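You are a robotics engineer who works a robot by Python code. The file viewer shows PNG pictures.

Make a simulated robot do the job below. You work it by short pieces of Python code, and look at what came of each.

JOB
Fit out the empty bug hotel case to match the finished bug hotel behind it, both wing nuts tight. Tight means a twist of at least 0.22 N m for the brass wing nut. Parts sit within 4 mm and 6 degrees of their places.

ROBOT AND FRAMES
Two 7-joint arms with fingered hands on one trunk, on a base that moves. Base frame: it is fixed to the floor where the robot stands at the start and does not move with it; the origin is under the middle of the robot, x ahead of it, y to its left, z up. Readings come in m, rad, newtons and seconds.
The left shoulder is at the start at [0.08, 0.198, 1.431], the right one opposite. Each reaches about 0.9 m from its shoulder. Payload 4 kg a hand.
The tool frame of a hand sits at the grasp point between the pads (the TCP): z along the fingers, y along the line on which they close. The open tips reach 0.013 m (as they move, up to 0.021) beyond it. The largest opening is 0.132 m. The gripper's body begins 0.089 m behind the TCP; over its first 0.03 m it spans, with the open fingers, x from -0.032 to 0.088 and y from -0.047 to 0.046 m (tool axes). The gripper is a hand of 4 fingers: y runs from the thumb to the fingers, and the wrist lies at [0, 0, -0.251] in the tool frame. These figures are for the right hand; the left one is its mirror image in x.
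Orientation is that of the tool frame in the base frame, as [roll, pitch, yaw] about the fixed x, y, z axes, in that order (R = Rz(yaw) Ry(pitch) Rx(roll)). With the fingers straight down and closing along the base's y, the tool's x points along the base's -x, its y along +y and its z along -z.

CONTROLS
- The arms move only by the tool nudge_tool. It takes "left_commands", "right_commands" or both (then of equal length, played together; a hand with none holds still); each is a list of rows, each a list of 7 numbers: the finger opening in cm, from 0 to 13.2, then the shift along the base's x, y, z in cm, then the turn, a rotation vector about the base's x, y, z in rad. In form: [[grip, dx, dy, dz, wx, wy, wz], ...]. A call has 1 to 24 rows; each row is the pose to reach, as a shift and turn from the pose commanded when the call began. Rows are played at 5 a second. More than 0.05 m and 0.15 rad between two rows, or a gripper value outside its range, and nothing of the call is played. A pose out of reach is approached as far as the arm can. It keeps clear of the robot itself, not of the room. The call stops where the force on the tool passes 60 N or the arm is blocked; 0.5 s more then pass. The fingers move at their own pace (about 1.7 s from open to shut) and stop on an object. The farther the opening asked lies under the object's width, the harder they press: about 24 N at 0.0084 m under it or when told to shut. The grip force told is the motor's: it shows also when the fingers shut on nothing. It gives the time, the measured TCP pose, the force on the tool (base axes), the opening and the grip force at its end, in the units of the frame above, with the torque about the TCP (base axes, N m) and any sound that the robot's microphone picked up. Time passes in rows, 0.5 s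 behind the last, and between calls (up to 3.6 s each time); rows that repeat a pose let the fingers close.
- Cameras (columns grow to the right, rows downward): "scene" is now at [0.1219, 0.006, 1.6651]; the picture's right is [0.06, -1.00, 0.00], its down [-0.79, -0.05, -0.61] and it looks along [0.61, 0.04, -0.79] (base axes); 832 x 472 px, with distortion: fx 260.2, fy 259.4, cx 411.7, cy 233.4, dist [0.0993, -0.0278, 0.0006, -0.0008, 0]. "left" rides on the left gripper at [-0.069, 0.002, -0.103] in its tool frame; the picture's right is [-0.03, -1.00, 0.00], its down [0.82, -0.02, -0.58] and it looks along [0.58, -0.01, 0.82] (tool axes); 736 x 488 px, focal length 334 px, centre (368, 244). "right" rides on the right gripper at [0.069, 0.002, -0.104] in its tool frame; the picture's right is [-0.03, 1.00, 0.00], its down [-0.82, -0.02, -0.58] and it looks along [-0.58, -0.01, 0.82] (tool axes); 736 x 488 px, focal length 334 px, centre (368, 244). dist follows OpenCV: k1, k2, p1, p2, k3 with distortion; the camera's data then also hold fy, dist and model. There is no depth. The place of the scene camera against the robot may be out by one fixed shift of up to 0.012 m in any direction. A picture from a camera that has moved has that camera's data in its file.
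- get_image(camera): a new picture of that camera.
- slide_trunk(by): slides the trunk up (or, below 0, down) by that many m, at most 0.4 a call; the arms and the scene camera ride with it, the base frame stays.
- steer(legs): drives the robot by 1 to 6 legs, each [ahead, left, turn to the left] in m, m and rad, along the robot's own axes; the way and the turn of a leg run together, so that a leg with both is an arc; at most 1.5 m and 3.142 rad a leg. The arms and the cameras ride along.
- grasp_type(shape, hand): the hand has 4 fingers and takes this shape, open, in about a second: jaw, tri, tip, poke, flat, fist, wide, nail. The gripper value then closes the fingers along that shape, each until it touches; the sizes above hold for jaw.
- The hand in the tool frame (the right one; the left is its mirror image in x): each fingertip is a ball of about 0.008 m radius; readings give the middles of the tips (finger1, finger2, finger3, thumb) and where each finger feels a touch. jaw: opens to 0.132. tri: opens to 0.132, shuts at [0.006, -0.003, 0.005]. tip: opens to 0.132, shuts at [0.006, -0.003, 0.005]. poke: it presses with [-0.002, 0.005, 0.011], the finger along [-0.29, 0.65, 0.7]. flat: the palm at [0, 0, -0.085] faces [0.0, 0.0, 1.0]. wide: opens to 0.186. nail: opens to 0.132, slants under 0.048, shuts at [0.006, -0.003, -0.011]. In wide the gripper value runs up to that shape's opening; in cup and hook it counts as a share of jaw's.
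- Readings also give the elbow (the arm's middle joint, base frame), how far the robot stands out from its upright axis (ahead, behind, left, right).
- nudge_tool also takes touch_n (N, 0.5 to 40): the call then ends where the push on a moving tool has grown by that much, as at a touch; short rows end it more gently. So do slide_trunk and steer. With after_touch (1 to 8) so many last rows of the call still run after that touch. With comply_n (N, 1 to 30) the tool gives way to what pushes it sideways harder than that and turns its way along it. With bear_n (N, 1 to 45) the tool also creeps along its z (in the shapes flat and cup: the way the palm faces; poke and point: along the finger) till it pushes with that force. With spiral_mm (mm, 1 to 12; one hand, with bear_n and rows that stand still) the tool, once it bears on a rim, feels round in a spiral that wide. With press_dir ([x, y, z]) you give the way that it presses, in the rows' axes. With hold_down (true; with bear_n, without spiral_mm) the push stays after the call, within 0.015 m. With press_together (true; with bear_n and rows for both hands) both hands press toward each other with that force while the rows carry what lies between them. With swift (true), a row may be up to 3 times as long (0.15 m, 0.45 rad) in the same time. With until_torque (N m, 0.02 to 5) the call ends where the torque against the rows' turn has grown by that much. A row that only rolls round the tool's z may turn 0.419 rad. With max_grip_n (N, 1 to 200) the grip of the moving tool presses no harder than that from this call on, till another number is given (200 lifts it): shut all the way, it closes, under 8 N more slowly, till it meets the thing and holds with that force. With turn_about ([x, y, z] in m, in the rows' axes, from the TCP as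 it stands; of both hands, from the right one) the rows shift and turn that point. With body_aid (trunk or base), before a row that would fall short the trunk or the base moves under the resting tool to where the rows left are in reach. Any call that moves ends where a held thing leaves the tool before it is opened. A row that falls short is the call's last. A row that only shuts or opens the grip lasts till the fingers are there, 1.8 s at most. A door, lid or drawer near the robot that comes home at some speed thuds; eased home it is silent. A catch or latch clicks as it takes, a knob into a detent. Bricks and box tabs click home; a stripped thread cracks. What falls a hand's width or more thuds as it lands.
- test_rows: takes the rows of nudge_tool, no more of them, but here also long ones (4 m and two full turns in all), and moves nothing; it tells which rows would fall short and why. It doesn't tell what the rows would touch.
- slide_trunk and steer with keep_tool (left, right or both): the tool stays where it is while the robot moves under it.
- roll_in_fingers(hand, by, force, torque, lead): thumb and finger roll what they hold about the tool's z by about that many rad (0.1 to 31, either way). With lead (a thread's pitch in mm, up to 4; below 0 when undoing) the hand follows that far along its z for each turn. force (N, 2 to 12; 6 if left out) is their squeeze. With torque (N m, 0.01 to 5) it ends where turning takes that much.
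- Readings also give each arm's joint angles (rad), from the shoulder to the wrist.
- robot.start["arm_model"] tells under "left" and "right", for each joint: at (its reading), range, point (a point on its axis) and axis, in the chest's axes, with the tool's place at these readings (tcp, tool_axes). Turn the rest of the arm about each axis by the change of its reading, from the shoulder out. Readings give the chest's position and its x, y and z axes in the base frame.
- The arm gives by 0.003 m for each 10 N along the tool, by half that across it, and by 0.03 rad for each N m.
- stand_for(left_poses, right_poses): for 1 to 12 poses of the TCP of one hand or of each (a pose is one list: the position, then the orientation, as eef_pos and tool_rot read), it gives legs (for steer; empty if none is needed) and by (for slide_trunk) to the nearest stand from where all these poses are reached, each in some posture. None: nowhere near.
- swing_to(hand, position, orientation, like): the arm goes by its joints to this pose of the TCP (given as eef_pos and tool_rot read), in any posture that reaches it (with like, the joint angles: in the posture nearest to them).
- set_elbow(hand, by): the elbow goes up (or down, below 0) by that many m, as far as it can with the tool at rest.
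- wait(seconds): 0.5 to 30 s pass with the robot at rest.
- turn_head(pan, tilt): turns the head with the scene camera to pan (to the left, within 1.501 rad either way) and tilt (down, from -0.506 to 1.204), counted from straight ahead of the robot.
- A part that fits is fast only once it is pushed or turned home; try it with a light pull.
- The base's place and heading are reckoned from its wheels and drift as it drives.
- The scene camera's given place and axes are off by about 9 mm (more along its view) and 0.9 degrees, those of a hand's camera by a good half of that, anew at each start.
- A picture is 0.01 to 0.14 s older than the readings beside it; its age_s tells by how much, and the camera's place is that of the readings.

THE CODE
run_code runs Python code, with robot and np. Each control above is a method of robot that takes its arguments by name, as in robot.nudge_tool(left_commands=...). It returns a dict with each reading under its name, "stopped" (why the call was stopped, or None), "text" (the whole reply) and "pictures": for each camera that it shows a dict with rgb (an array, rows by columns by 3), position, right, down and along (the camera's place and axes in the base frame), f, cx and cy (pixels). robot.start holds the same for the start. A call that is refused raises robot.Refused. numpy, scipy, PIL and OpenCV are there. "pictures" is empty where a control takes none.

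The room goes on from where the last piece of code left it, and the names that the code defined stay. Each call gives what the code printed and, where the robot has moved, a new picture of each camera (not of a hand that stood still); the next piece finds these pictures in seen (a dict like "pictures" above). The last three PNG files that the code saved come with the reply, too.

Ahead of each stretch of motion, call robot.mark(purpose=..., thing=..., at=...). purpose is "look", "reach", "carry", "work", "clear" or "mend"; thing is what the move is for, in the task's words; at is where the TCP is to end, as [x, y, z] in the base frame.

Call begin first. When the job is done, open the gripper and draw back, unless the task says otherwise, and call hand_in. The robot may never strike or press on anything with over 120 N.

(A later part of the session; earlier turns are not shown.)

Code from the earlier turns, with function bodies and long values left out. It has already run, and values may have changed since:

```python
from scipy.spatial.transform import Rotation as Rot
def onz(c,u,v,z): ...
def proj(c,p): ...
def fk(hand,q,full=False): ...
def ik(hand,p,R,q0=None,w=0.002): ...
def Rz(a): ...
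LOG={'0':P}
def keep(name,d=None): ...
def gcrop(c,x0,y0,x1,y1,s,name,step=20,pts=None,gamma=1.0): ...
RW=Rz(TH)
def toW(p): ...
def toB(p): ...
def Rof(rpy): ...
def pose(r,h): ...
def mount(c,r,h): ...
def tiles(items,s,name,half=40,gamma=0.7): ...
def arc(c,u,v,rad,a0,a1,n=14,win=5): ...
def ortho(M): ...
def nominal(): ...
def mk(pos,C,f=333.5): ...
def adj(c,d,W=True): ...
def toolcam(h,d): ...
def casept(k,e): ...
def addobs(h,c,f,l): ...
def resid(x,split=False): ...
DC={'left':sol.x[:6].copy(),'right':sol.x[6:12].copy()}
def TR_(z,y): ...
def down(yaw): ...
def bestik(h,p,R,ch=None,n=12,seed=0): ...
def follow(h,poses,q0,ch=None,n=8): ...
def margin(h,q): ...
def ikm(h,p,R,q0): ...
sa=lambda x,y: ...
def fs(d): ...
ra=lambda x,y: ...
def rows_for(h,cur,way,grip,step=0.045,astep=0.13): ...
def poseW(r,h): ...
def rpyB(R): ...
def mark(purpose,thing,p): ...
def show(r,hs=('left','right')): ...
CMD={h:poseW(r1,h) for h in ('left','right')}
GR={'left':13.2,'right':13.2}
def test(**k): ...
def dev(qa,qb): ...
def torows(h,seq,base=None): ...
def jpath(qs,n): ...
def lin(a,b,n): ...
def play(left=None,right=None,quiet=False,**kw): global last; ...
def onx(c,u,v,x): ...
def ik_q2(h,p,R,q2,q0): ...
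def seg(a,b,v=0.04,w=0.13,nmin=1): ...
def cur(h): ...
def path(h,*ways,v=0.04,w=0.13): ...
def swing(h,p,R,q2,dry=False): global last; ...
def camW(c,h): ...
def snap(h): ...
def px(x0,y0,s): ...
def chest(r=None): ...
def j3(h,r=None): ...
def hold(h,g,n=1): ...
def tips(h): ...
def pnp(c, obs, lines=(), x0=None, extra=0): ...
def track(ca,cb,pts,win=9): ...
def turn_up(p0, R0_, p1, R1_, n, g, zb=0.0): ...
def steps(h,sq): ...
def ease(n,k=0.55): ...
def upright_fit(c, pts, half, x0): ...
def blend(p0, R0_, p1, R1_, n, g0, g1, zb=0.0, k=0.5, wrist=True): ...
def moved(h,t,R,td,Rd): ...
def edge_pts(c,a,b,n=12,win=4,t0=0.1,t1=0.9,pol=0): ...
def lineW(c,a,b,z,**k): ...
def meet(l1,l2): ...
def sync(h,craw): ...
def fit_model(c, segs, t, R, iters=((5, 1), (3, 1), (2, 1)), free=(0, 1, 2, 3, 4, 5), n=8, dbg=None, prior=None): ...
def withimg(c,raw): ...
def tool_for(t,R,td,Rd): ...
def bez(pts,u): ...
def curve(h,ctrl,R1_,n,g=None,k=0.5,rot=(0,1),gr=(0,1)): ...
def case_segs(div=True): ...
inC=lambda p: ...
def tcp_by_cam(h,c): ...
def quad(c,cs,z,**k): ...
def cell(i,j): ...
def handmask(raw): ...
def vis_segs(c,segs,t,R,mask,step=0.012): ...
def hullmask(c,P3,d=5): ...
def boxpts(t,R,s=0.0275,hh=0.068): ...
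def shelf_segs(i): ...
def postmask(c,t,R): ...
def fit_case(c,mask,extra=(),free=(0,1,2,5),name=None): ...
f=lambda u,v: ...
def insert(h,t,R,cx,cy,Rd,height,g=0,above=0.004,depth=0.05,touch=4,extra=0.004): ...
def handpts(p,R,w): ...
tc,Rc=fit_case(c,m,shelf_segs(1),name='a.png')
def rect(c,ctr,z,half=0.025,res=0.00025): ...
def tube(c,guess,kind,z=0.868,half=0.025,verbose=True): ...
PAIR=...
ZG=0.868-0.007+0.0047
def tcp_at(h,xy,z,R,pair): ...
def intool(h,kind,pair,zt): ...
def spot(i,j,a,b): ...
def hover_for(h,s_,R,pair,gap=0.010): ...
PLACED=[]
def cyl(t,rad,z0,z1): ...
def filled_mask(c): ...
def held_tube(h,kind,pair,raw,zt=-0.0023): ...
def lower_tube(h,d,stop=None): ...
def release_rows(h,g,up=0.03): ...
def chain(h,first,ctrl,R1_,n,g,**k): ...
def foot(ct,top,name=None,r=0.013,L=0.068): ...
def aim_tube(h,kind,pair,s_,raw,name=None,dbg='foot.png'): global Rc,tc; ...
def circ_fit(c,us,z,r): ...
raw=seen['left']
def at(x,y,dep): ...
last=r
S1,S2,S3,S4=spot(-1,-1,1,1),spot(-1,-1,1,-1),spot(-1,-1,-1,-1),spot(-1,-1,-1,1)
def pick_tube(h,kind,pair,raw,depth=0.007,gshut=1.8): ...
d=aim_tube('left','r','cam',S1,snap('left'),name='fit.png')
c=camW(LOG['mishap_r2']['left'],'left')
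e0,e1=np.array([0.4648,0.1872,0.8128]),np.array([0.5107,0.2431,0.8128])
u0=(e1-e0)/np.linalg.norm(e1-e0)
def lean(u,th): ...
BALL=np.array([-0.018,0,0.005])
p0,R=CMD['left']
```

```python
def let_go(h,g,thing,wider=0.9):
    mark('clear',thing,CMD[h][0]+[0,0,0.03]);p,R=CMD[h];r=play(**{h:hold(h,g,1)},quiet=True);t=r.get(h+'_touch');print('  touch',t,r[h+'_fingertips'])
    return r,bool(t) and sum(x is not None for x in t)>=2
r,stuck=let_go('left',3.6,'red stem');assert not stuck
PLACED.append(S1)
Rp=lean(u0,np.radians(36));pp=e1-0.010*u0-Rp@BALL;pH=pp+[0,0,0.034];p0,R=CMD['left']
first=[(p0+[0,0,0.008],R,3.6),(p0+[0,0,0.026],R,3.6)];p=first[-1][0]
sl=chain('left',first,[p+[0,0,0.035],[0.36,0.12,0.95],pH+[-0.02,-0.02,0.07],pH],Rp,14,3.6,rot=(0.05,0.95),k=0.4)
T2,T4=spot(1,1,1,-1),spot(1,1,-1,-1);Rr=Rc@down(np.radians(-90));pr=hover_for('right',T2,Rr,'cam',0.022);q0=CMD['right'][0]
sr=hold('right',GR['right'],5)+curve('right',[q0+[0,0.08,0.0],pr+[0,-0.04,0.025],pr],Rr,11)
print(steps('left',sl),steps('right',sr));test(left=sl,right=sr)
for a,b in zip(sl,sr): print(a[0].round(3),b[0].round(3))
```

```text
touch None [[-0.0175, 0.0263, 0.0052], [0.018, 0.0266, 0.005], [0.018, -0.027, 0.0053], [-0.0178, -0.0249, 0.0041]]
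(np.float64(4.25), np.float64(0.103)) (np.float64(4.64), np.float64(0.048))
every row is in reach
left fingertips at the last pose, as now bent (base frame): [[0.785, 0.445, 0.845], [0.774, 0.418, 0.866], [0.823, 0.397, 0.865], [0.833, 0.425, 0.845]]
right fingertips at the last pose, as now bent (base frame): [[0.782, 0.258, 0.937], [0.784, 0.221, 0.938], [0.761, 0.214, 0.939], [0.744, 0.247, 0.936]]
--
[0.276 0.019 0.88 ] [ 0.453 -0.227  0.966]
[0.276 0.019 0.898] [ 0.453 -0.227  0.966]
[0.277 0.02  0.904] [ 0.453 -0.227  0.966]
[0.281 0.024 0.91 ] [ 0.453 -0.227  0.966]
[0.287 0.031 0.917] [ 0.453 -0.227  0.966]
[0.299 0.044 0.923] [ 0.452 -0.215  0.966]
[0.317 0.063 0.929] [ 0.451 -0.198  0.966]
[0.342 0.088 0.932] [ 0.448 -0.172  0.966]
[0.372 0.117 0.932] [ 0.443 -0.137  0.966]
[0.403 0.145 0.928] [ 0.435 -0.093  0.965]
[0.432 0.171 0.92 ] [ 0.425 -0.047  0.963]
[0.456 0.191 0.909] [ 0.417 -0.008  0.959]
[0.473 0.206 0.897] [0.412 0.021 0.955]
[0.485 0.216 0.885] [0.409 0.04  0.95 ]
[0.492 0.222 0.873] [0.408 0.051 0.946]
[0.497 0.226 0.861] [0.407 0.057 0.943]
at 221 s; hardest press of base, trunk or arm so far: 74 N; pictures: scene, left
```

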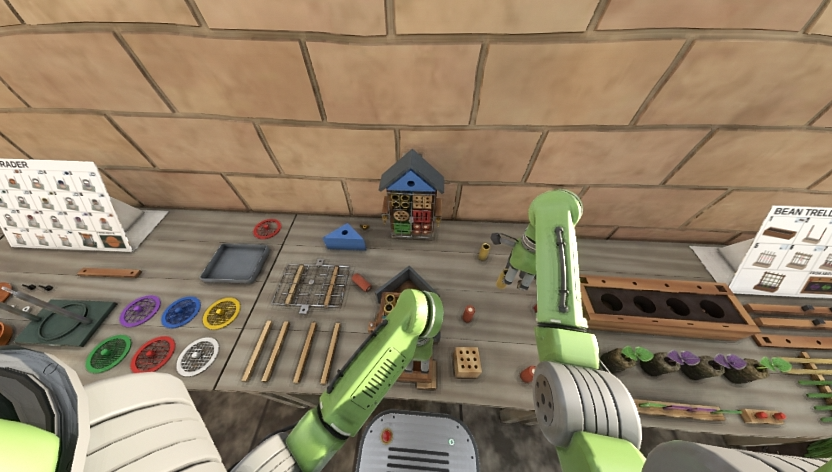

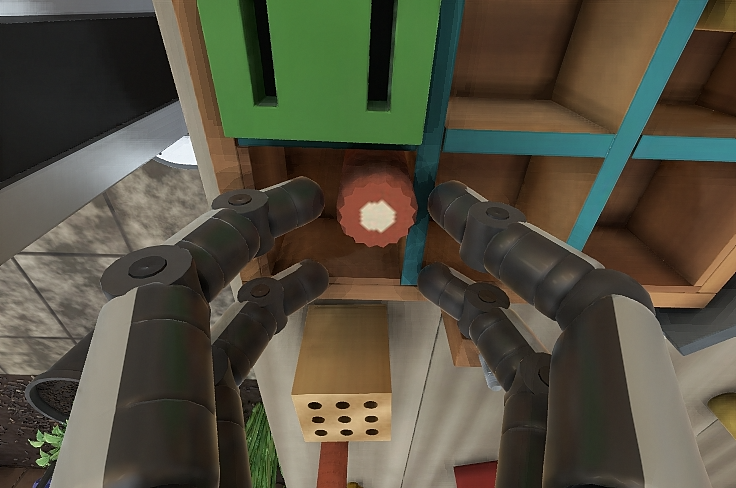

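```python
mark('carry','bamboo tube',pr-[0,0,0.072]);r=play(left=sl,right=sr)
d=aim_tube('right','y','cam',T2,snap('right'),name='fit.png')
```

```text
left off mm [-2.8  1.2 -2.8] mrad [-0.2  0.8  3.9]
  right off mm [ 0.6 -0.9  1.2] mrad [ 3.   4.6 -4.3]
t 225.0 stopped: None chest [-0.0236  0.0038  1.3621]
  left [0.4942 0.2276 0.8586] z [-0.372 -0.456 -0.809] y [-0.775  0.632  0.   ] w 0.0361 gf 0.1 F [0.5 0.3 0.4] T [-0.    0.02 -0.02] q [ 0.26  0.64  0.4   0.28  2.66  2.32 -1.79]
  right [0.408  0.0563 0.944 ] z [-0.005  0.003 -1.   ] y [ 1.    -0.001 -0.005] w 0.0202 gf 4.4 F [ 1.   0.  -0.3] T [-0.02  0.02  0.  ] q [-0.62 -0.22  1.3   0.74  0.85 -2.31  1.47]
  > right_touch: [[0.0175, 0.0142, 0.0047], -, -, [0.019, -0.0123, 0.0056]]
  > left joints allow a turn about the tool's z of: [1.222, -4.887]
  > right joints allow a turn about the tool's z of: [1.571, -4.887]
  > hardest press of base, trunk or arm so far: 74 N
  > stops so far: 2
  tube [ 0.0179  0.0009 -0.0023] blob d 0.0196
  foot lean mm [ 1.7 -0.9] inliers 15
  fit: 147/152 inliers, rms 0.42, shift mm [0.  1.5 2. ] deg [0.   0.   0.12]
  case [0.3272 0.0581 0.8571] 0.32
  to go (mm) [ -0.4   0.2 -19.4]  top to go [-1.6  2.2]
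at 225 s; hardest press of base, trunk or arm so far: 74 N; pictures: scene, right, left, foot.png, fit.png
```

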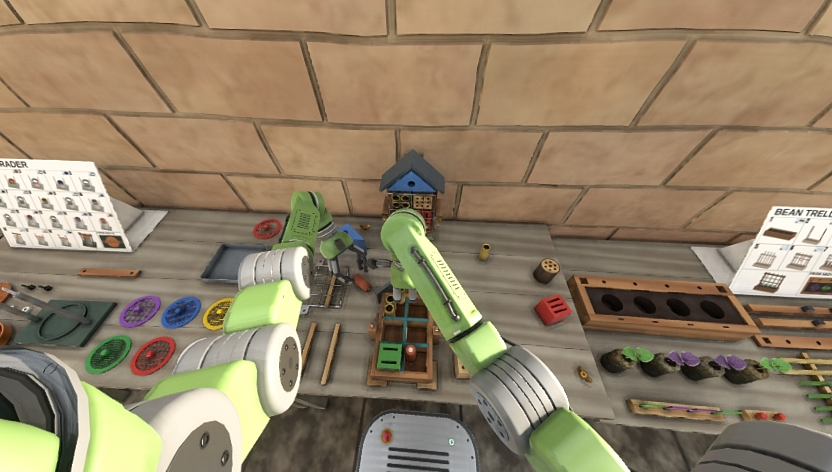

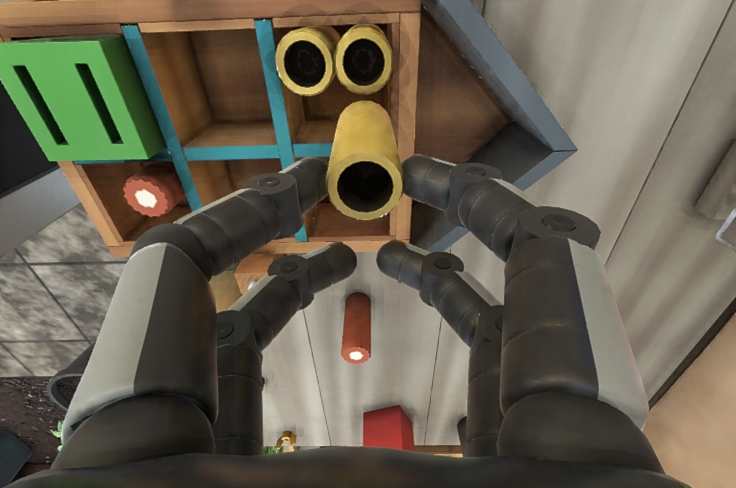

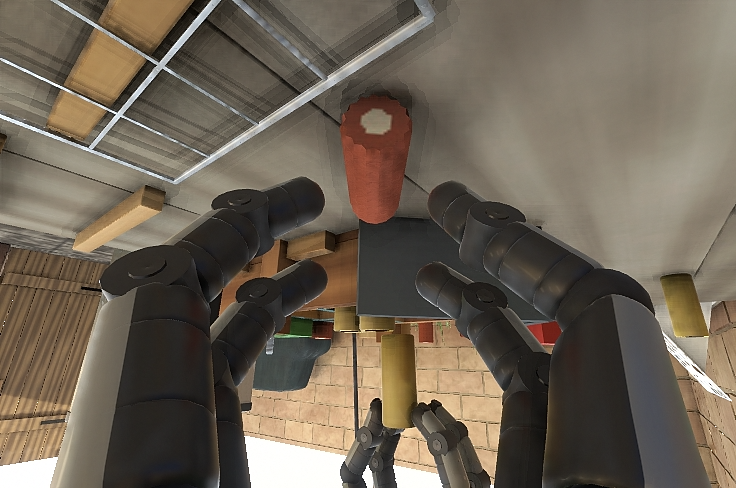

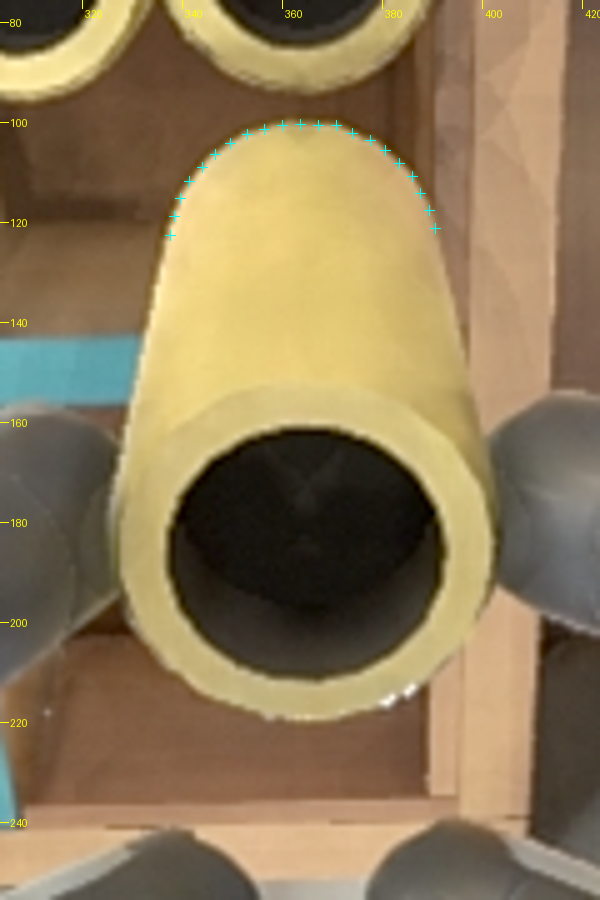

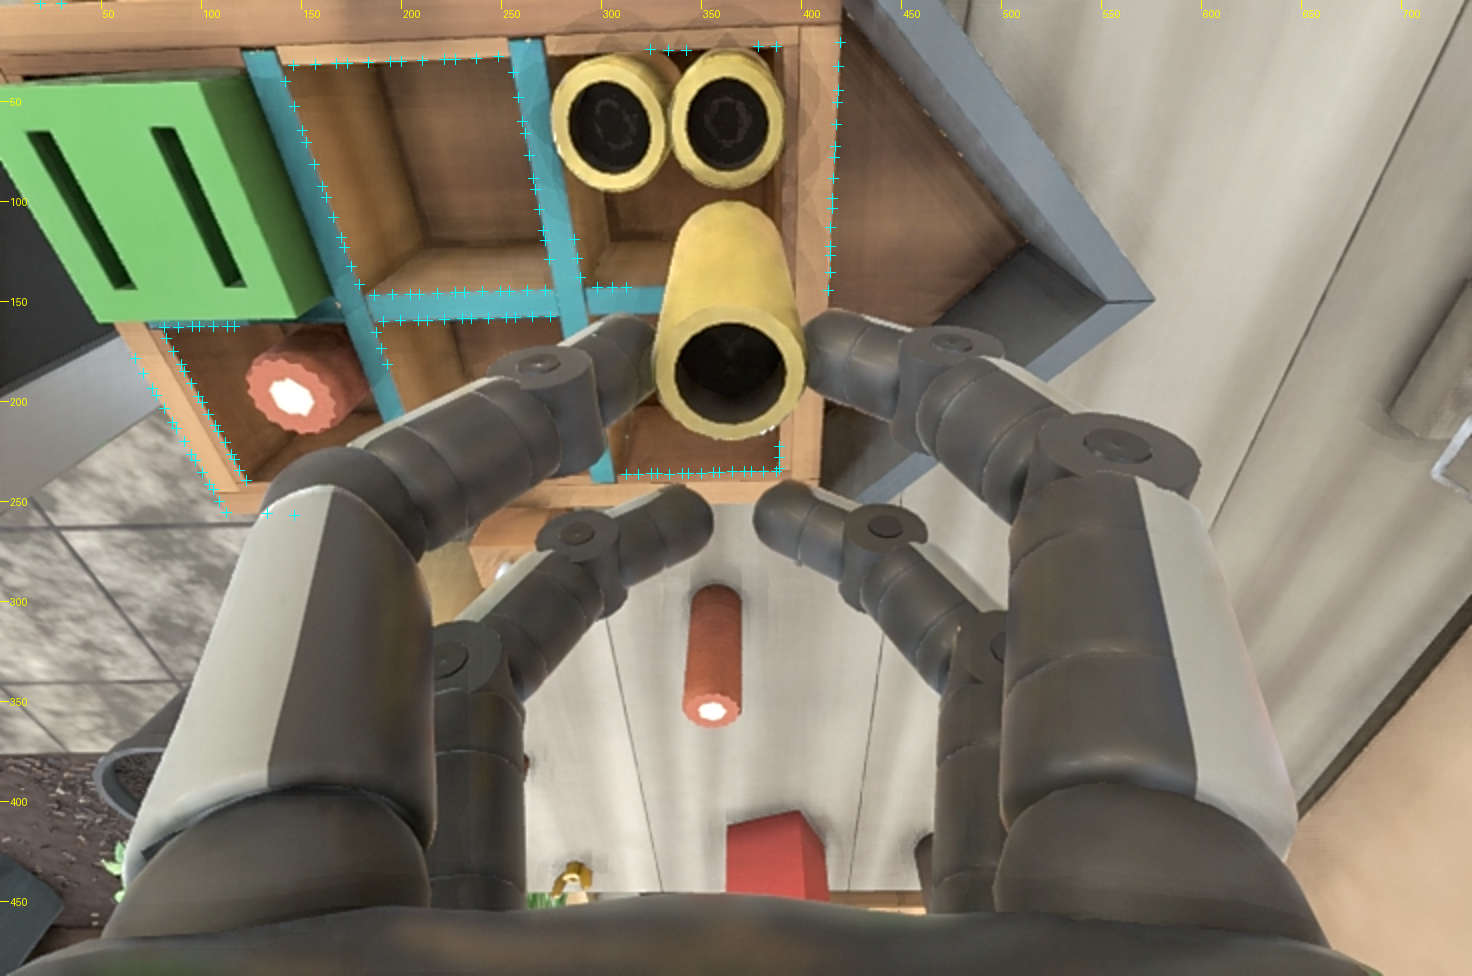

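```python
keep('T2_hover')
def where(c,s_,kind):
    p=tube(c,tc+Rc@np.r_[s_,0],kind,z=tc[2]+0.018,half=0.016,verbose=False);o=(Rc.T@(p-tc))[:2]-s_;print('  spot',(s_*1000).round(1),'off mm',(o*1000).round(1));return o
c=camW(seen['right'],'right')
for s_,k in zip(PLACED,'yyr'):
    try: where(c,s_,k)
    except Exception as ex: print(ex)
d[:2]=[-0.0012,0.0011];lower_tube('right',d)
```

```text
spot [80.7 47.7] off mm [ 1.  -0.6]
  spot [51.3 47.7] off mm [ 2.7 -0.4]
  spot [-51.3 -18.3] off mm [ 0.8 -1.5]
  right off mm [ 1.3 -0.4  2.9] mrad [ 3.   4.6 -4.3]
t 228.9 stopped: stopped in row 11 (right hand): the force on the tool changed by as much as was asked; the commanded pose now lies on the row's line, as far along as the tool got chest [-0.0236  0.0029  1.3613]
  right [0.4074 0.0579 0.8728] z [-0.005  0.003 -1.   ] y [ 1.    -0.001 -0.005] w 0.0201 gf 5.2 F [ 1.1 -0.9 -1. ] T [-0.02  0.01  0.02] q [-0.62 -0.17  1.09  0.78  0.72 -2.1   1.34]
  > right_touch: [[0.0179, 0.0134, 0.0045], -, -, [0.0192, -0.0134, 0.0063]]
  > right joints allow a turn about the tool's z of: [1.745, -4.538]
  > hardest press of base, trunk or arm so far: 74 N
  > stops so far: 2
  > stopped in row 11 (right hand): the force on the tool changed by as much as was asked; the commanded pose now lies on the row's line, as far along as the tool got
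  under the rim by 50.6 mm
at 229 s; hardest press of base, trunk or arm so far: 74 N; pictures: scene, right
```

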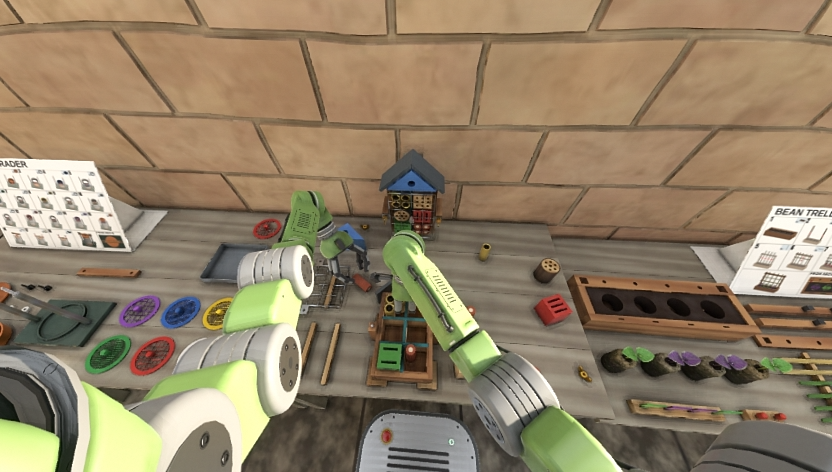

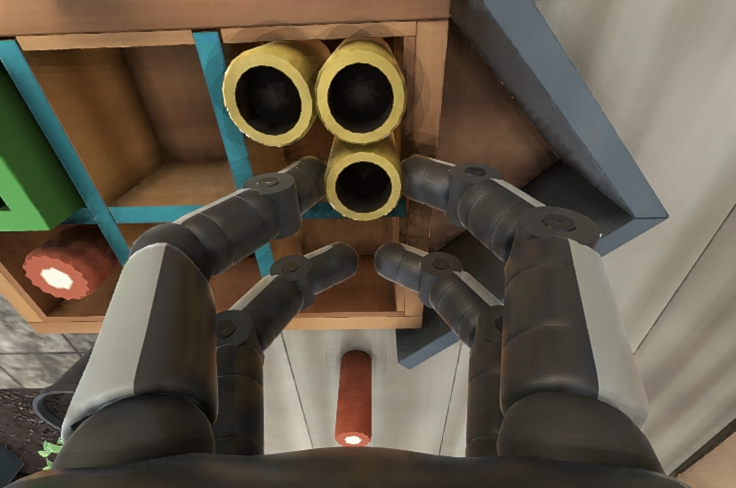

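```python
r,stuck=let_go('right',3.5,'bamboo tube');assert not stuck
PLACED.append(T2)
R1=down(np.radians(-125));p1=tcp_at('right',(0.6156,-0.192),ZG+0.029,R1,'cam');p0,R=CMD['right']
first=[(p0+[0,0,0.008],R,3.5),(p0+[0,0,0.026],R,3.5)];p=first[-1][0]
sq=chain('right',first,[p+[0,0,0.03],p+[0.05,-0.07,0.03],p1+[-0.03,0.03,0.03],p1],R1,13,3.5,k=0.4)
print(steps('right',sq));mark('reach','bamboo tube',p1);r=play(right=sq)
raw=snap('left');c=camW(raw,'left');gcrop(c,300,70,460,240,6,'a.png',gamma=0.8,pts=proj(c,[e0,e1]))
```

```text
touch None [[0.0178, 0.0249, 0.0044], [-0.0182, 0.025, 0.0055], [-0.0182, -0.0246, 0.0049], [0.0171, -0.0257, 0.0058]]
(np.float64(5.03), np.float64(0.066))
Traceback (most recent call last):
  File "code135", line 6, in <module>
    print(steps('right',sq));mark('reach','bamboo tube',p1);r=play(right=sq)
                                                              ~~~~^^^^^^^^^^
  File "code25", line 9, in play
    r=robot.nudge_tool(**k,**kw);last=r
Refused: row 10 steps farther than a row can; nothing moved
at 230 s; hardest press of base, trunk or arm so far: 74 N; pictures: scene, right
```

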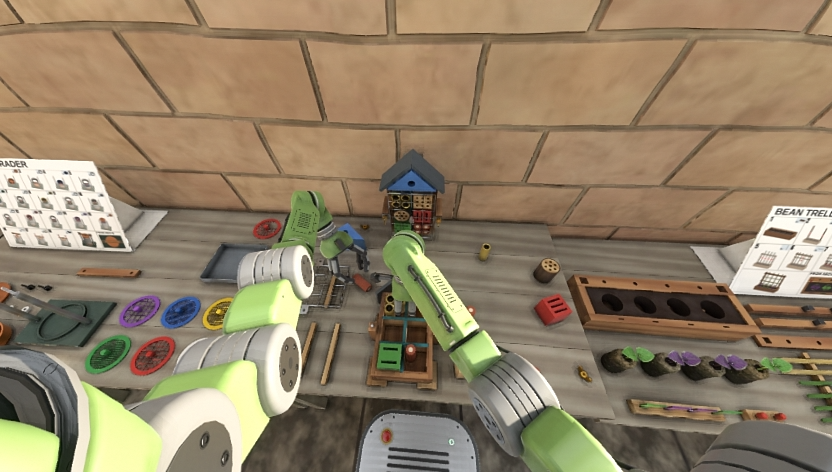

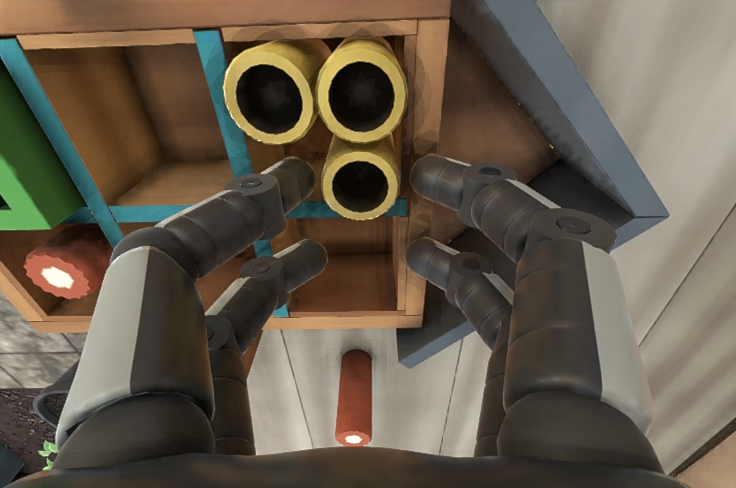

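```python
def auto(h,first,ctrl,R1_,g,nmin=4,**k):
    k.setdefault('k',0.4);k.setdefault('gr',(0.25,0.2501))
    for n in range(nmin,25-len(first)):
        sq=chain(h,first,ctrl,R1_,n,g,**k) if first else curve(h,ctrl,R1_,n,g,**k);a,b=steps(h,sq)
        if a<4.8 and b<0.146: return sq
    raise ValueError('too long')
def rise(h,up=0.026): p0,R=CMD[h];return [(p0+[0,0,0.008],R,GR[h]),(p0+[0,0,up],R,GR[h])]
sq=auto('right',first,[p+[0,0,0.03],p+[0.05,-0.07,0.03],p1+[-0.03,0.0,0.03],p1],R1,3.5);print(len(sq))
r=play(right=sq)
raw=snap('left');c=camW(raw,'left');gcrop(c,300,70,460,240,6,'a.png',gamma=0.8,pts=proj(c,[e0,e1]))
```

```text
17
  right off mm [-1.7 -2.   0.5] mrad [ 1.7  0.7 -1.9]
t 235.0 stopped: None chest [-0.0218  0.0013  1.3581]
  right [ 0.6031 -0.2085  0.8952] z [-0.001  0.002 -1.   ] y [ 0.818 -0.575 -0.002] w 0.0341 gf 0.0 F [-0.1  0.6  0.7] T [ 0.06 -0.07  0.01] q [ 0.02  0.44  0.72  0.44  0.64 -1.96  1.23]
  > right joints allow a turn about the tool's z of: [1.745, -4.363]
  > hardest press of base, trunk or arm so far: 74 N
  > stops so far: 2
at 235 s; hardest press of base, trunk or arm so far: 74 N; pictures: scene, right, a.png
```

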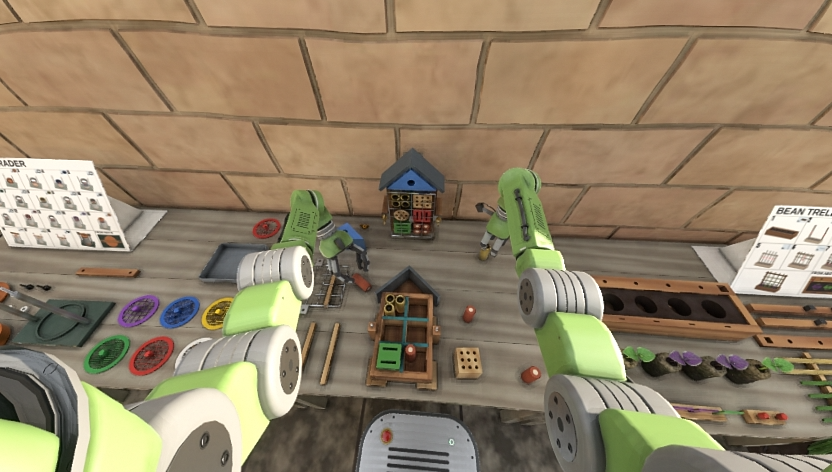

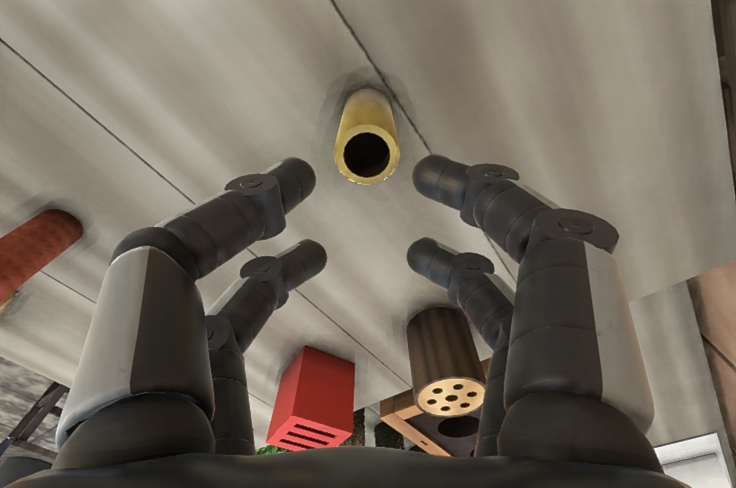

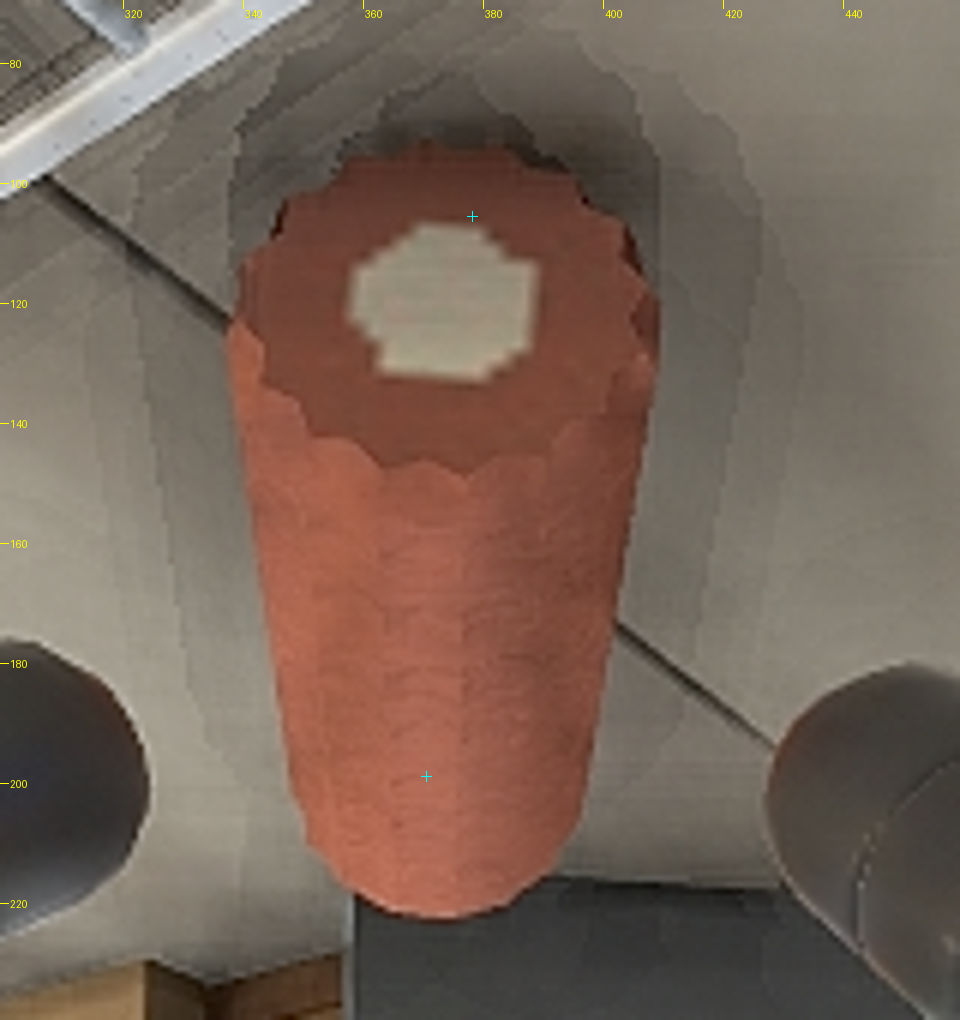

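```python
a=onz(c,373.3,120.5,0.813);b=onz(c,372,222,0.826);print(a,b,np.linalg.norm((a-b)[:2]))
dep=(a-c['position'])@c['along'];print('diameter',71*dep/334)
pt,Rt=tcp_by_cam('left',c);print(pt,poseW(last,'left')[0],CMD['left'][0])
u1=np.r_[(a-b)[:2],0];u1/=np.linalg.norm(u1);print(u1,u0)
print([onz(c,*u,0.811).round(4) for u in [(435,20),(307,97),(177,182)]])
```

```text
[0.5048 0.2381 0.813 ] [0.4647 0.1855 0.826 ] 0.06620670001214368
diameter 0.026101747890999005
[0.4958 0.2253 0.859 ] [0.4958 0.2264 0.859 ] [0.497  0.2264 0.8614]
[0.6059 0.7955 0.    ] [0.6346 0.7728 0.    ]
[array([0.5401, 0.2581, 0.811 ]), array([0.4922, 0.2594, 0.811 ]), array([0.392 , 0.2586, 0.811 ])]
at 235 s; hardest press of base, trunk or arm so far: 74 N; pictures: none, as the robot has not moved
```

```python
def pick_rows(h,kind,pair,raw,depth=0.007,gshut=1.8):
    c=camW(raw,h);pt,Rt=tcp_by_cam(h,c);zt=(poseW(last,h)[0][2]+pt[2])/2-0.868
    off=tube(withimg(toolcam(h,DC[h]),raw),PAIR[h][pair],kind,z=zt,half=0.02)-PAIR[h][pair];print('  offset',(off*1000).round(1))
    assert np.linalg.norm(off[:2])<0.009
    p0,R=CMD[h];g=GR[h];p=p0+R@[off[0],off[1],0]-[0,0,zt+depth-0.0047]
    return [(p+[0,0,0.017],R,g),(p+[0,0,0.006],R,g),(p,R,g)]+[(p,R,gshut)]*2
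sr=pick_rows('right','y','cam',seen['right'],depth=0.006)
u0=u1;e1=a;Rp=lean(u0,np.radians(36));pp=e1-0.009*u0-Rp@BALL+(CMD['left'][0]-pt);print(pp)
sl=[(pp+[0,0,0.02],Rp,3.6),(pp+[0,0,0.007],Rp,3.6),(pp,Rp,3.6)]+[(pp,Rp,1.8)]*2
mark('mend','red stem',pp);r=play(left=sl,right=sr,max_grip_n=10);print(r['left_fingertips'])
```

```text
tube [0.0187 0.0013 0.0269] blob d 0.0194
  offset [ 0.7  0.8 26.9]
[0.4935 0.2228 0.8301]
  left off mm [-1.7  1.  -0.9] mrad [-0.9  3.3  2.2]
  right off mm [-0.8 -0.8  0.9] mrad [ 1.7  0.7 -1.9]
t 237.7 stopped: None chest [-0.0219  0.0012  1.3581]
  left [0.4918 0.2237 0.8292] z [-0.358 -0.469 -0.807] y [-0.797  0.604  0.002] w 0.0179 gf 4.6 F [0.2 0.  0.5] T [-0.02  0.02  0.03] q [ 0.27  0.67  0.3   0.3   2.74  2.21 -1.72]
  right [ 0.6051 -0.2072  0.8674] z [-0.001  0.002 -1.   ] y [ 0.818 -0.575 -0.002] w 0.0195 gf 4.8 F [ 0.3 -0.3 -0.3] T [-0.01  0.04  0.  ] q [ 0.02  0.49  0.62  0.42  0.59 -1.86  1.18]
  > left_mean force: [-0.14, -0.29, 0.1]
  > left_touch: [[-0.0178, 0.015, 0.005], -, -, [-0.0185, -0.0117, 0.0056]]
  > right_mean force: [0.35, 0.21, -0.27]
  > right_touch: [[0.0191, 0.0151, 0.005], -, -, [0.0182, -0.012, 0.0056]]
  > left joints allow a turn about the tool's z of: [1.222, -4.712]
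  > right joints allow a turn about the tool's z of: [1.92, -4.189]
  > hardest press of base, trunk or arm so far: 74 N
  > stops so far: 2
[[-0.0181, 0.0203, 0.0047], [0.0181, 0.0084, 0.0011], [0.0178, -0.0077, 0.0024], [-0.0177, -0.0176, 0.0052]]
at 238 s; hardest press of base, trunk or arm so far: 74 N; pictures: scene, right, left
```

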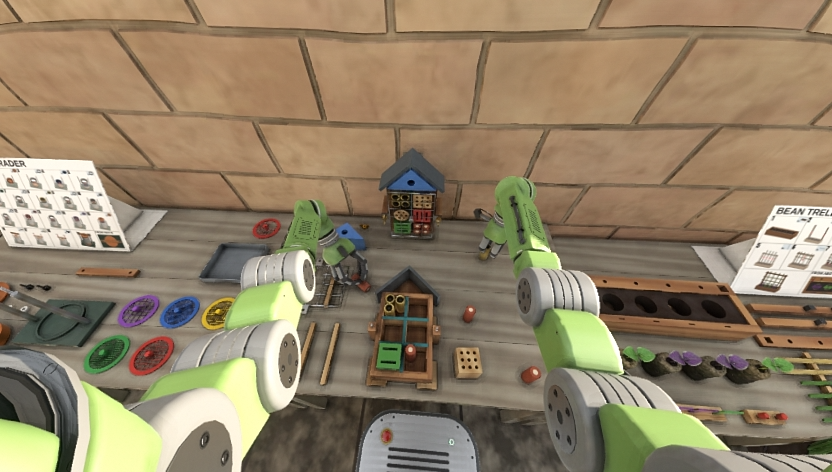

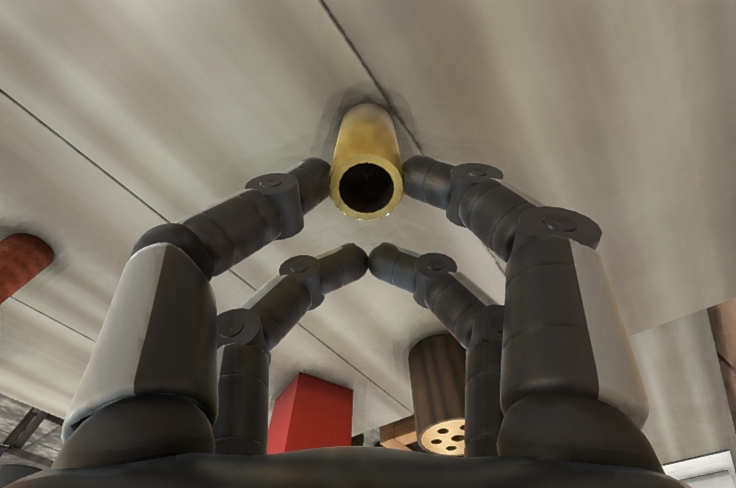

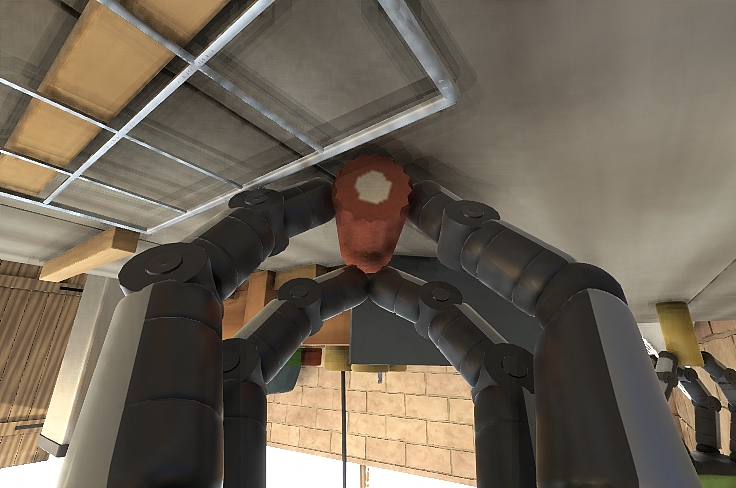

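```python
Z=np.array([0,0,1.]);p0,Rp=CMD['left'];b0=p0+Rp@BALL;ax=np.cross(u0,Z);psi0=np.arctan2(u0[1],u0[0]);psi1=np.radians(-8);b1=np.array([0.502,0.213,0])
sl=[];N=19
for u in ease(N,0.35):
    ph_=np.pi/2*u;R=Rz((psi1-psi0)*u)@Rot.from_rotvec(ax*ph_).as_matrix()@Rp
    b=b0+np.r_[(b1-b0)[:2]*u,0.046*np.sin(ph_)+0.008*min(1,u*6)+0.018*np.sin(np.pi*u)];sl.append((b-R@BALL,R,1.8))
for s_ in sl[::2]: print((s_[0]+s_[1]@BALL-0.059*s_[1]@Rp.T@u0).round(3),end=' ')
W_ST=Rp.T@u0
Rr=Rc@down(np.radians(-135));pr=hover_for('right',T4,Rr,'cam',0.023);q0=CMD['right'][0]
sr=auto('right',[],[q0+[-0.01,0,0.085],q0+[-0.05,0.03,0.12],pr+[0.06,-0.08,0.035],pr+[0,0,0.012],pr],Rr,1.8,nmin=18)
for s_ in sr[::2]: print((s_[0]+s_[1]@[0.018,0,0.066]).round(3),end=' ')
print(steps('left',sl),steps('right',sr),len(sr));test(left=sl,right=sr+[sr[-1]]*(N-len(sr)))
q=np.array(last['left_joint angles']);ch=toW(np.array(last['chest position']));Rch=RW.T@np.array(last['chest axes']).T
for s_ in sl:
    q,e,_=ik('left',Rch.T@(s_[0]-ch),Rch.T@s_[1],q)
print(q.round(2),e,fk('left',q,True)[2][2])
```

```text
[0.463 0.186 0.818] [0.46  0.188 0.825] [0.458 0.192 0.83 ] [0.458 0.198 0.832] [0.461 0.205 0.833] [0.468 0.211 0.83 ] [0.478 0.215 0.825] [0.487 0.216 0.819] [0.495 0.215 0.815] [0.502 0.213 0.81 ] [ 0.614 -0.191  0.814] [ 0.606 -0.187  0.842] [ 0.588 -0.171  0.87 ] [ 0.552 -0.134  0.893] [ 0.499 -0.073  0.904] [ 0.444 -0.006  0.902] [0.405 0.042 0.895] [0.385 0.068 0.887] [0.379 0.076 0.882] (np.float64(0.68), np.float64(0.135)) (np.float64(4.48), np.float64(0.013)) 18
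left hand would fall short: row 17, 18, 19 (row 17: joint 5 at its end (1 is at the shoulder); short by 0.004 m and 0.105 rad; another posture of the arm reaches the last pose; with body_aid the robot looks for a place from which the rows are in reach)
left fingertips at the last pose, as now bent (base frame): [[0.809, 0.432, 0.868], [0.787, 0.418, 0.84], [0.789, 0.402, 0.84], [0.814, 0.396, 0.868]]
right fingertips at the last pose, as now bent (base frame): [[0.751, 0.236, 0.941], [0.723, 0.21, 0.944], [0.709, 0.217, 0.944], [0.717, 0.254, 0.941]]
--
[-0.01 -0.22 -0.21  2.08  2.84  0.85 -1.81] 0.011311553700624423 [ 0.0417  0.1977 -0.1636]
at 238 s; hardest press of base, trunk or arm so far: 74 N; pictures: scene
```

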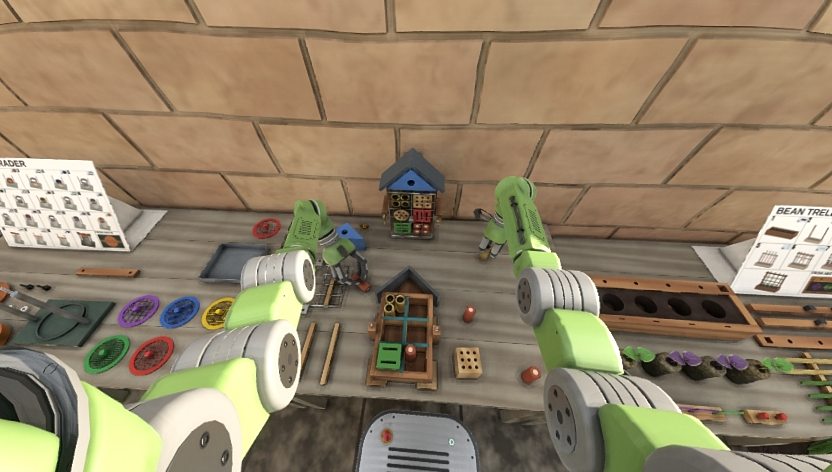

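```python
def upright(psi1,b1=np.array([0.504,0.214,0]),N=19):
    o=[]
    for u in ease(N,0.3):
        ph_=np.pi/2*u;R=Rz((psi1-psi0)*u)@Rot.from_rotvec(ax*ph_).as_matrix()@Rp
        b=b0+np.r_[(b1-b0)[:2]*u,0.046*np.sin(ph_)+0.008*min(1,u*6)+0.018*np.sin(np.pi*u)];o.append((b-R@BALL,R,1.8))
    return o
for a_ in (-40,-25,10,25):
    print(a_);s=upright(np.radians(a_));print(steps('left',s));test(left=s)
    q=np.array(last['left_joint angles'])
    for s_ in s: q,e,_=ikm('left',Rch.T@(s_[0]-ch),Rch.T@s_[1],q)
    print(q.round(2),e,fk('left',q,True)[2][2])
```

```text
-40
(np.float64(0.69), np.float64(0.155))
left hand would fall short: row 14, 15, 16, 17, 18, 19 (row 14: joint 5 at its end (1 is at the shoulder); short by 0.002 m and 0.105 rad; another posture of the arm reaches the last pose; with body_aid the robot looks for a place from which the rows are in reach)
left fingertips at the last pose, as now bent (base frame): [[0.821, 0.432, 0.868], [0.795, 0.431, 0.84], [0.789, 0.417, 0.84], [0.806, 0.398, 0.868]]
--
[ 0.24  0.12 -0.21  2.04  2.86  1.92 -3.  ] 0.0939242691379654 [ 0.0987  0.2021 -0.1663]
-25
(np.float64(0.69), np.float64(0.142))
left hand would fall short: row 15, 16, 17, 18, 19 (row 15: joint 5 at its end (1 is at the shoulder); short by 0.003 m and 0.122 rad; another posture of the arm reaches the last pose; with body_aid the robot looks for a place from which the rows are in reach)
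left fingertips at the last pose, as now bent (base frame): [[0.816, 0.434, 0.868], [0.791, 0.426, 0.84], [0.789, 0.41, 0.84], [0.811, 0.397, 0.868]]
--
[ 0.03 -0.13 -0.2   2.12  2.86  1.2  -2.24] 0.07383855961477603 [ 0.0565  0.1965 -0.1662]
10
(np.float64(0.69), np.float64(0.119))
every row is in reach
left fingertips at the last pose, as now bent (base frame): [[0.804, 0.432, 0.868], [0.788, 0.411, 0.84], [0.795, 0.397, 0.84], [0.821, 0.399, 0.868]]
--
[-0.09 -0.43  0.2   1.82  2.59  0.81 -1.36] 0.00011700194545919694 [ 0.0091  0.2036 -0.1526]
25
(np.float64(0.69), np.float64(0.112))
every row is in reach
left fingertips at the last pose, as now bent (base frame): [[0.8, 0.429, 0.868], [0.79, 0.405, 0.84], [0.8, 0.393, 0.84], [0.824, 0.401, 0.868]]
--
[-0.29 -0.46  0.42  1.62  2.11  1.09 -0.88] 1.1423951822061196e-09 [ 0.0075  0.2187 -0.1504]
at 238 s; hardest press of base, trunk or arm so far: 74 N; pictures: scene
```

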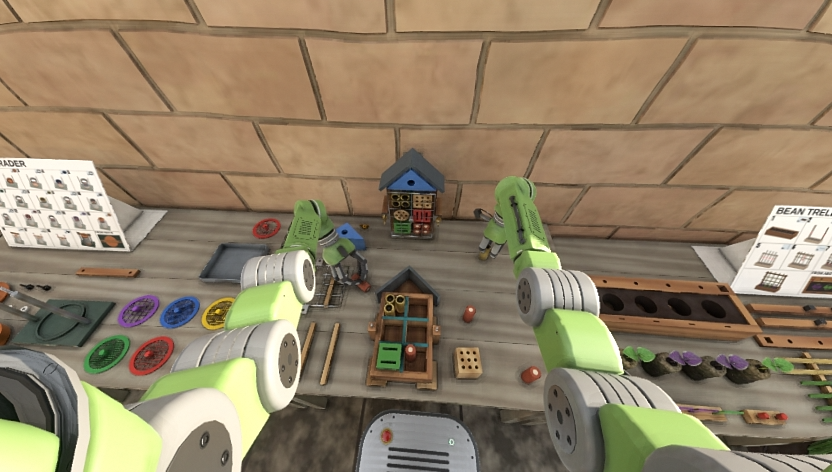

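```python
sr=auto('right',[],[q0+[-0.01,0,0.085],q0+[-0.05,0.03,0.12],pr+[0.06,-0.08,0.035],pr+[0,0,0.012],pr],Rr,1.8,nmin=15)
mark('carry','bamboo tube',pr-[0,0,0.06]);r=play(right=sr)
d=aim_tube('right','y','cam',T4,snap('right'),name=None)
c=camW(snap('right'),'right')
for s_,k in zip(PLACED,'yyry'):
    try: where(c,s_,k)
    except Exception as ex: print(ex)
```

```text
right off mm [-3.  -0.5 -0.2] mrad [-1.7  2.5 -3. ]
t 241.6 stopped: None chest [-0.0235  0.0021  1.3582]
  right [0.3623 0.0638 0.9456] z [-0.003 -0.002 -1.   ] y [ 0.709 -0.705 -0.001] w 0.0193 gf 4.2 F [ 0.4 -0.  -0.5] T [ 0.01  0.02 -0.01] q [-0.7  -0.44  1.58  0.64  0.8  -2.23  2.28]
  > left_touch: [[-0.0177, 0.0143, 0.0051], -, -, [-0.0182, -0.0122, 0.0052]]
  > right_touch: [[0.0188, 0.0148, 0.0058], -, -, [0.0179, -0.0121, 0.0064]]
  > right joints allow a turn about the tool's z of: [0.698, -5.76]
  > hardest press of base, trunk or arm so far: 74 N
  > stops so far: 2
  tube [ 0.018   0.0015 -0.0023] blob d 0.0191
  foot lean mm [ 0.7 -1.3] inliers 19
  fit: 129/138 inliers, rms 0.29, shift mm [-0.4  0.3  0.4] deg [ 0.    0.   -0.19]
  case [0.3268 0.0585 0.8574] 0.13
  to go (mm) [  2.2   0.2 -22.3]  top to go [1.7 1.5]
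  spot [80.7 47.7] off mm [ 0.4 -0.3]
  spot [51.3 47.7] off mm [ 2.1 -0.2]
'NoneType' object is not subscriptable
  spot [80.7 18.3] off mm [-1.3 -0.1]
at 242 s; hardest press of base, trunk or arm so far: 74 N; pictures: scene, right, foot.png
```

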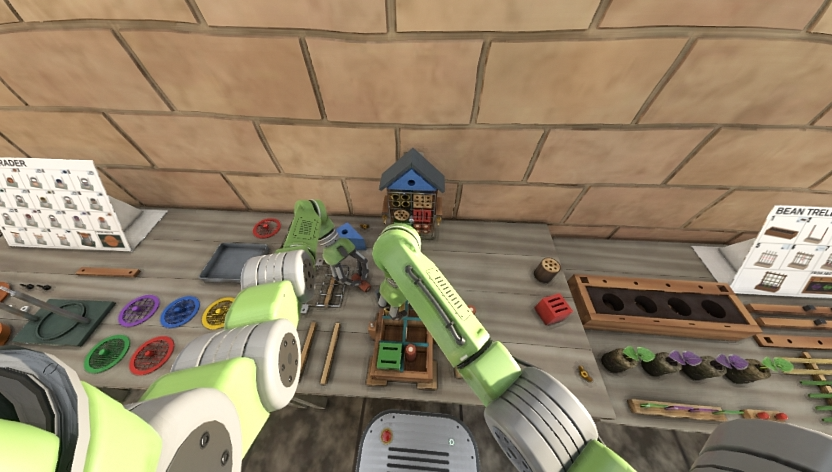

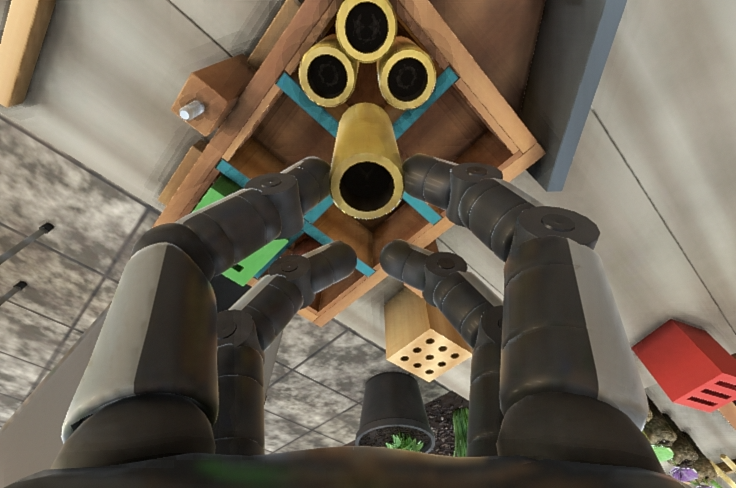

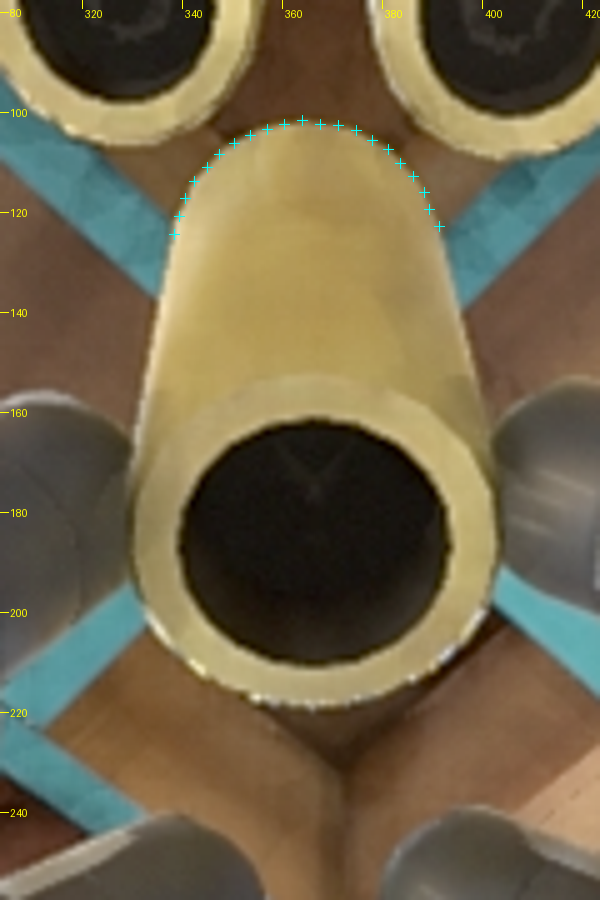

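```python
keep('T4_hover');d[:2]=[0.0023,0.0012]
def lower_tube(h,d,stop=None):
    p0,R=CMD[h];g=GR[h];p=p0+d+[0,0,0.003];sq=[(np.r_[p[:2],p0[2]-0.002],R,g)]
    sq+=lin(sq[-1],(p,R,g),max(1,int((p0[2]-p[2])/0.009)))
    if stop is None: sq+=lin(sq[-1],(p-[0,0,0.047],R,g),5);sq+=lin(sq[-1],(p-[0,0,0.0565],R,g),3)
    else: sq+=lin(sq[-1],(p-[0,0,0.053-stop],R,g),5)
    r=play(**{h:sq},touch_n=2.5);CMD[h]=(CMD[h][0],R);print('  under the rim by %.1f mm'%(1000*(p[2]-0.003-poseW(r,h)[0][2])))
lower_tube('right',d,stop=0.011)
```

```text
right off mm [-0.9  0.2 -0.2] mrad [-2.5  1.7 -5. ]
t 244.8 stopped: None chest [-0.0236  0.0019  1.3582]
  right [0.3667 0.0656 0.8843] z [-0.002 -0.003 -1.   ] y [ 0.708 -0.707  0.001] w 0.0186 gf 4.4 F [ 0.1 -0.3  0.6] T [ 0.01  0.01 -0.04] q [-0.7  -0.38  1.4   0.64  0.68 -2.04  2.16]
  > left_touch: [[-0.0185, 0.0143, 0.0047], -, -, [-0.0183, -0.0114, 0.0051]]
  > right_touch: [[0.0198, 0.0166, 0.0059], -, -, [0.0172, -0.0127, 0.0059]]
  > right joints allow a turn about the tool's z of: [0.873, -5.411]
  > hardest press of base, trunk or arm so far: 74 N
  > stops so far: 2
  under the rim by 39.2 mm
at 245 s; hardest press of base, trunk or arm so far: 74 N; pictures: scene, right
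```

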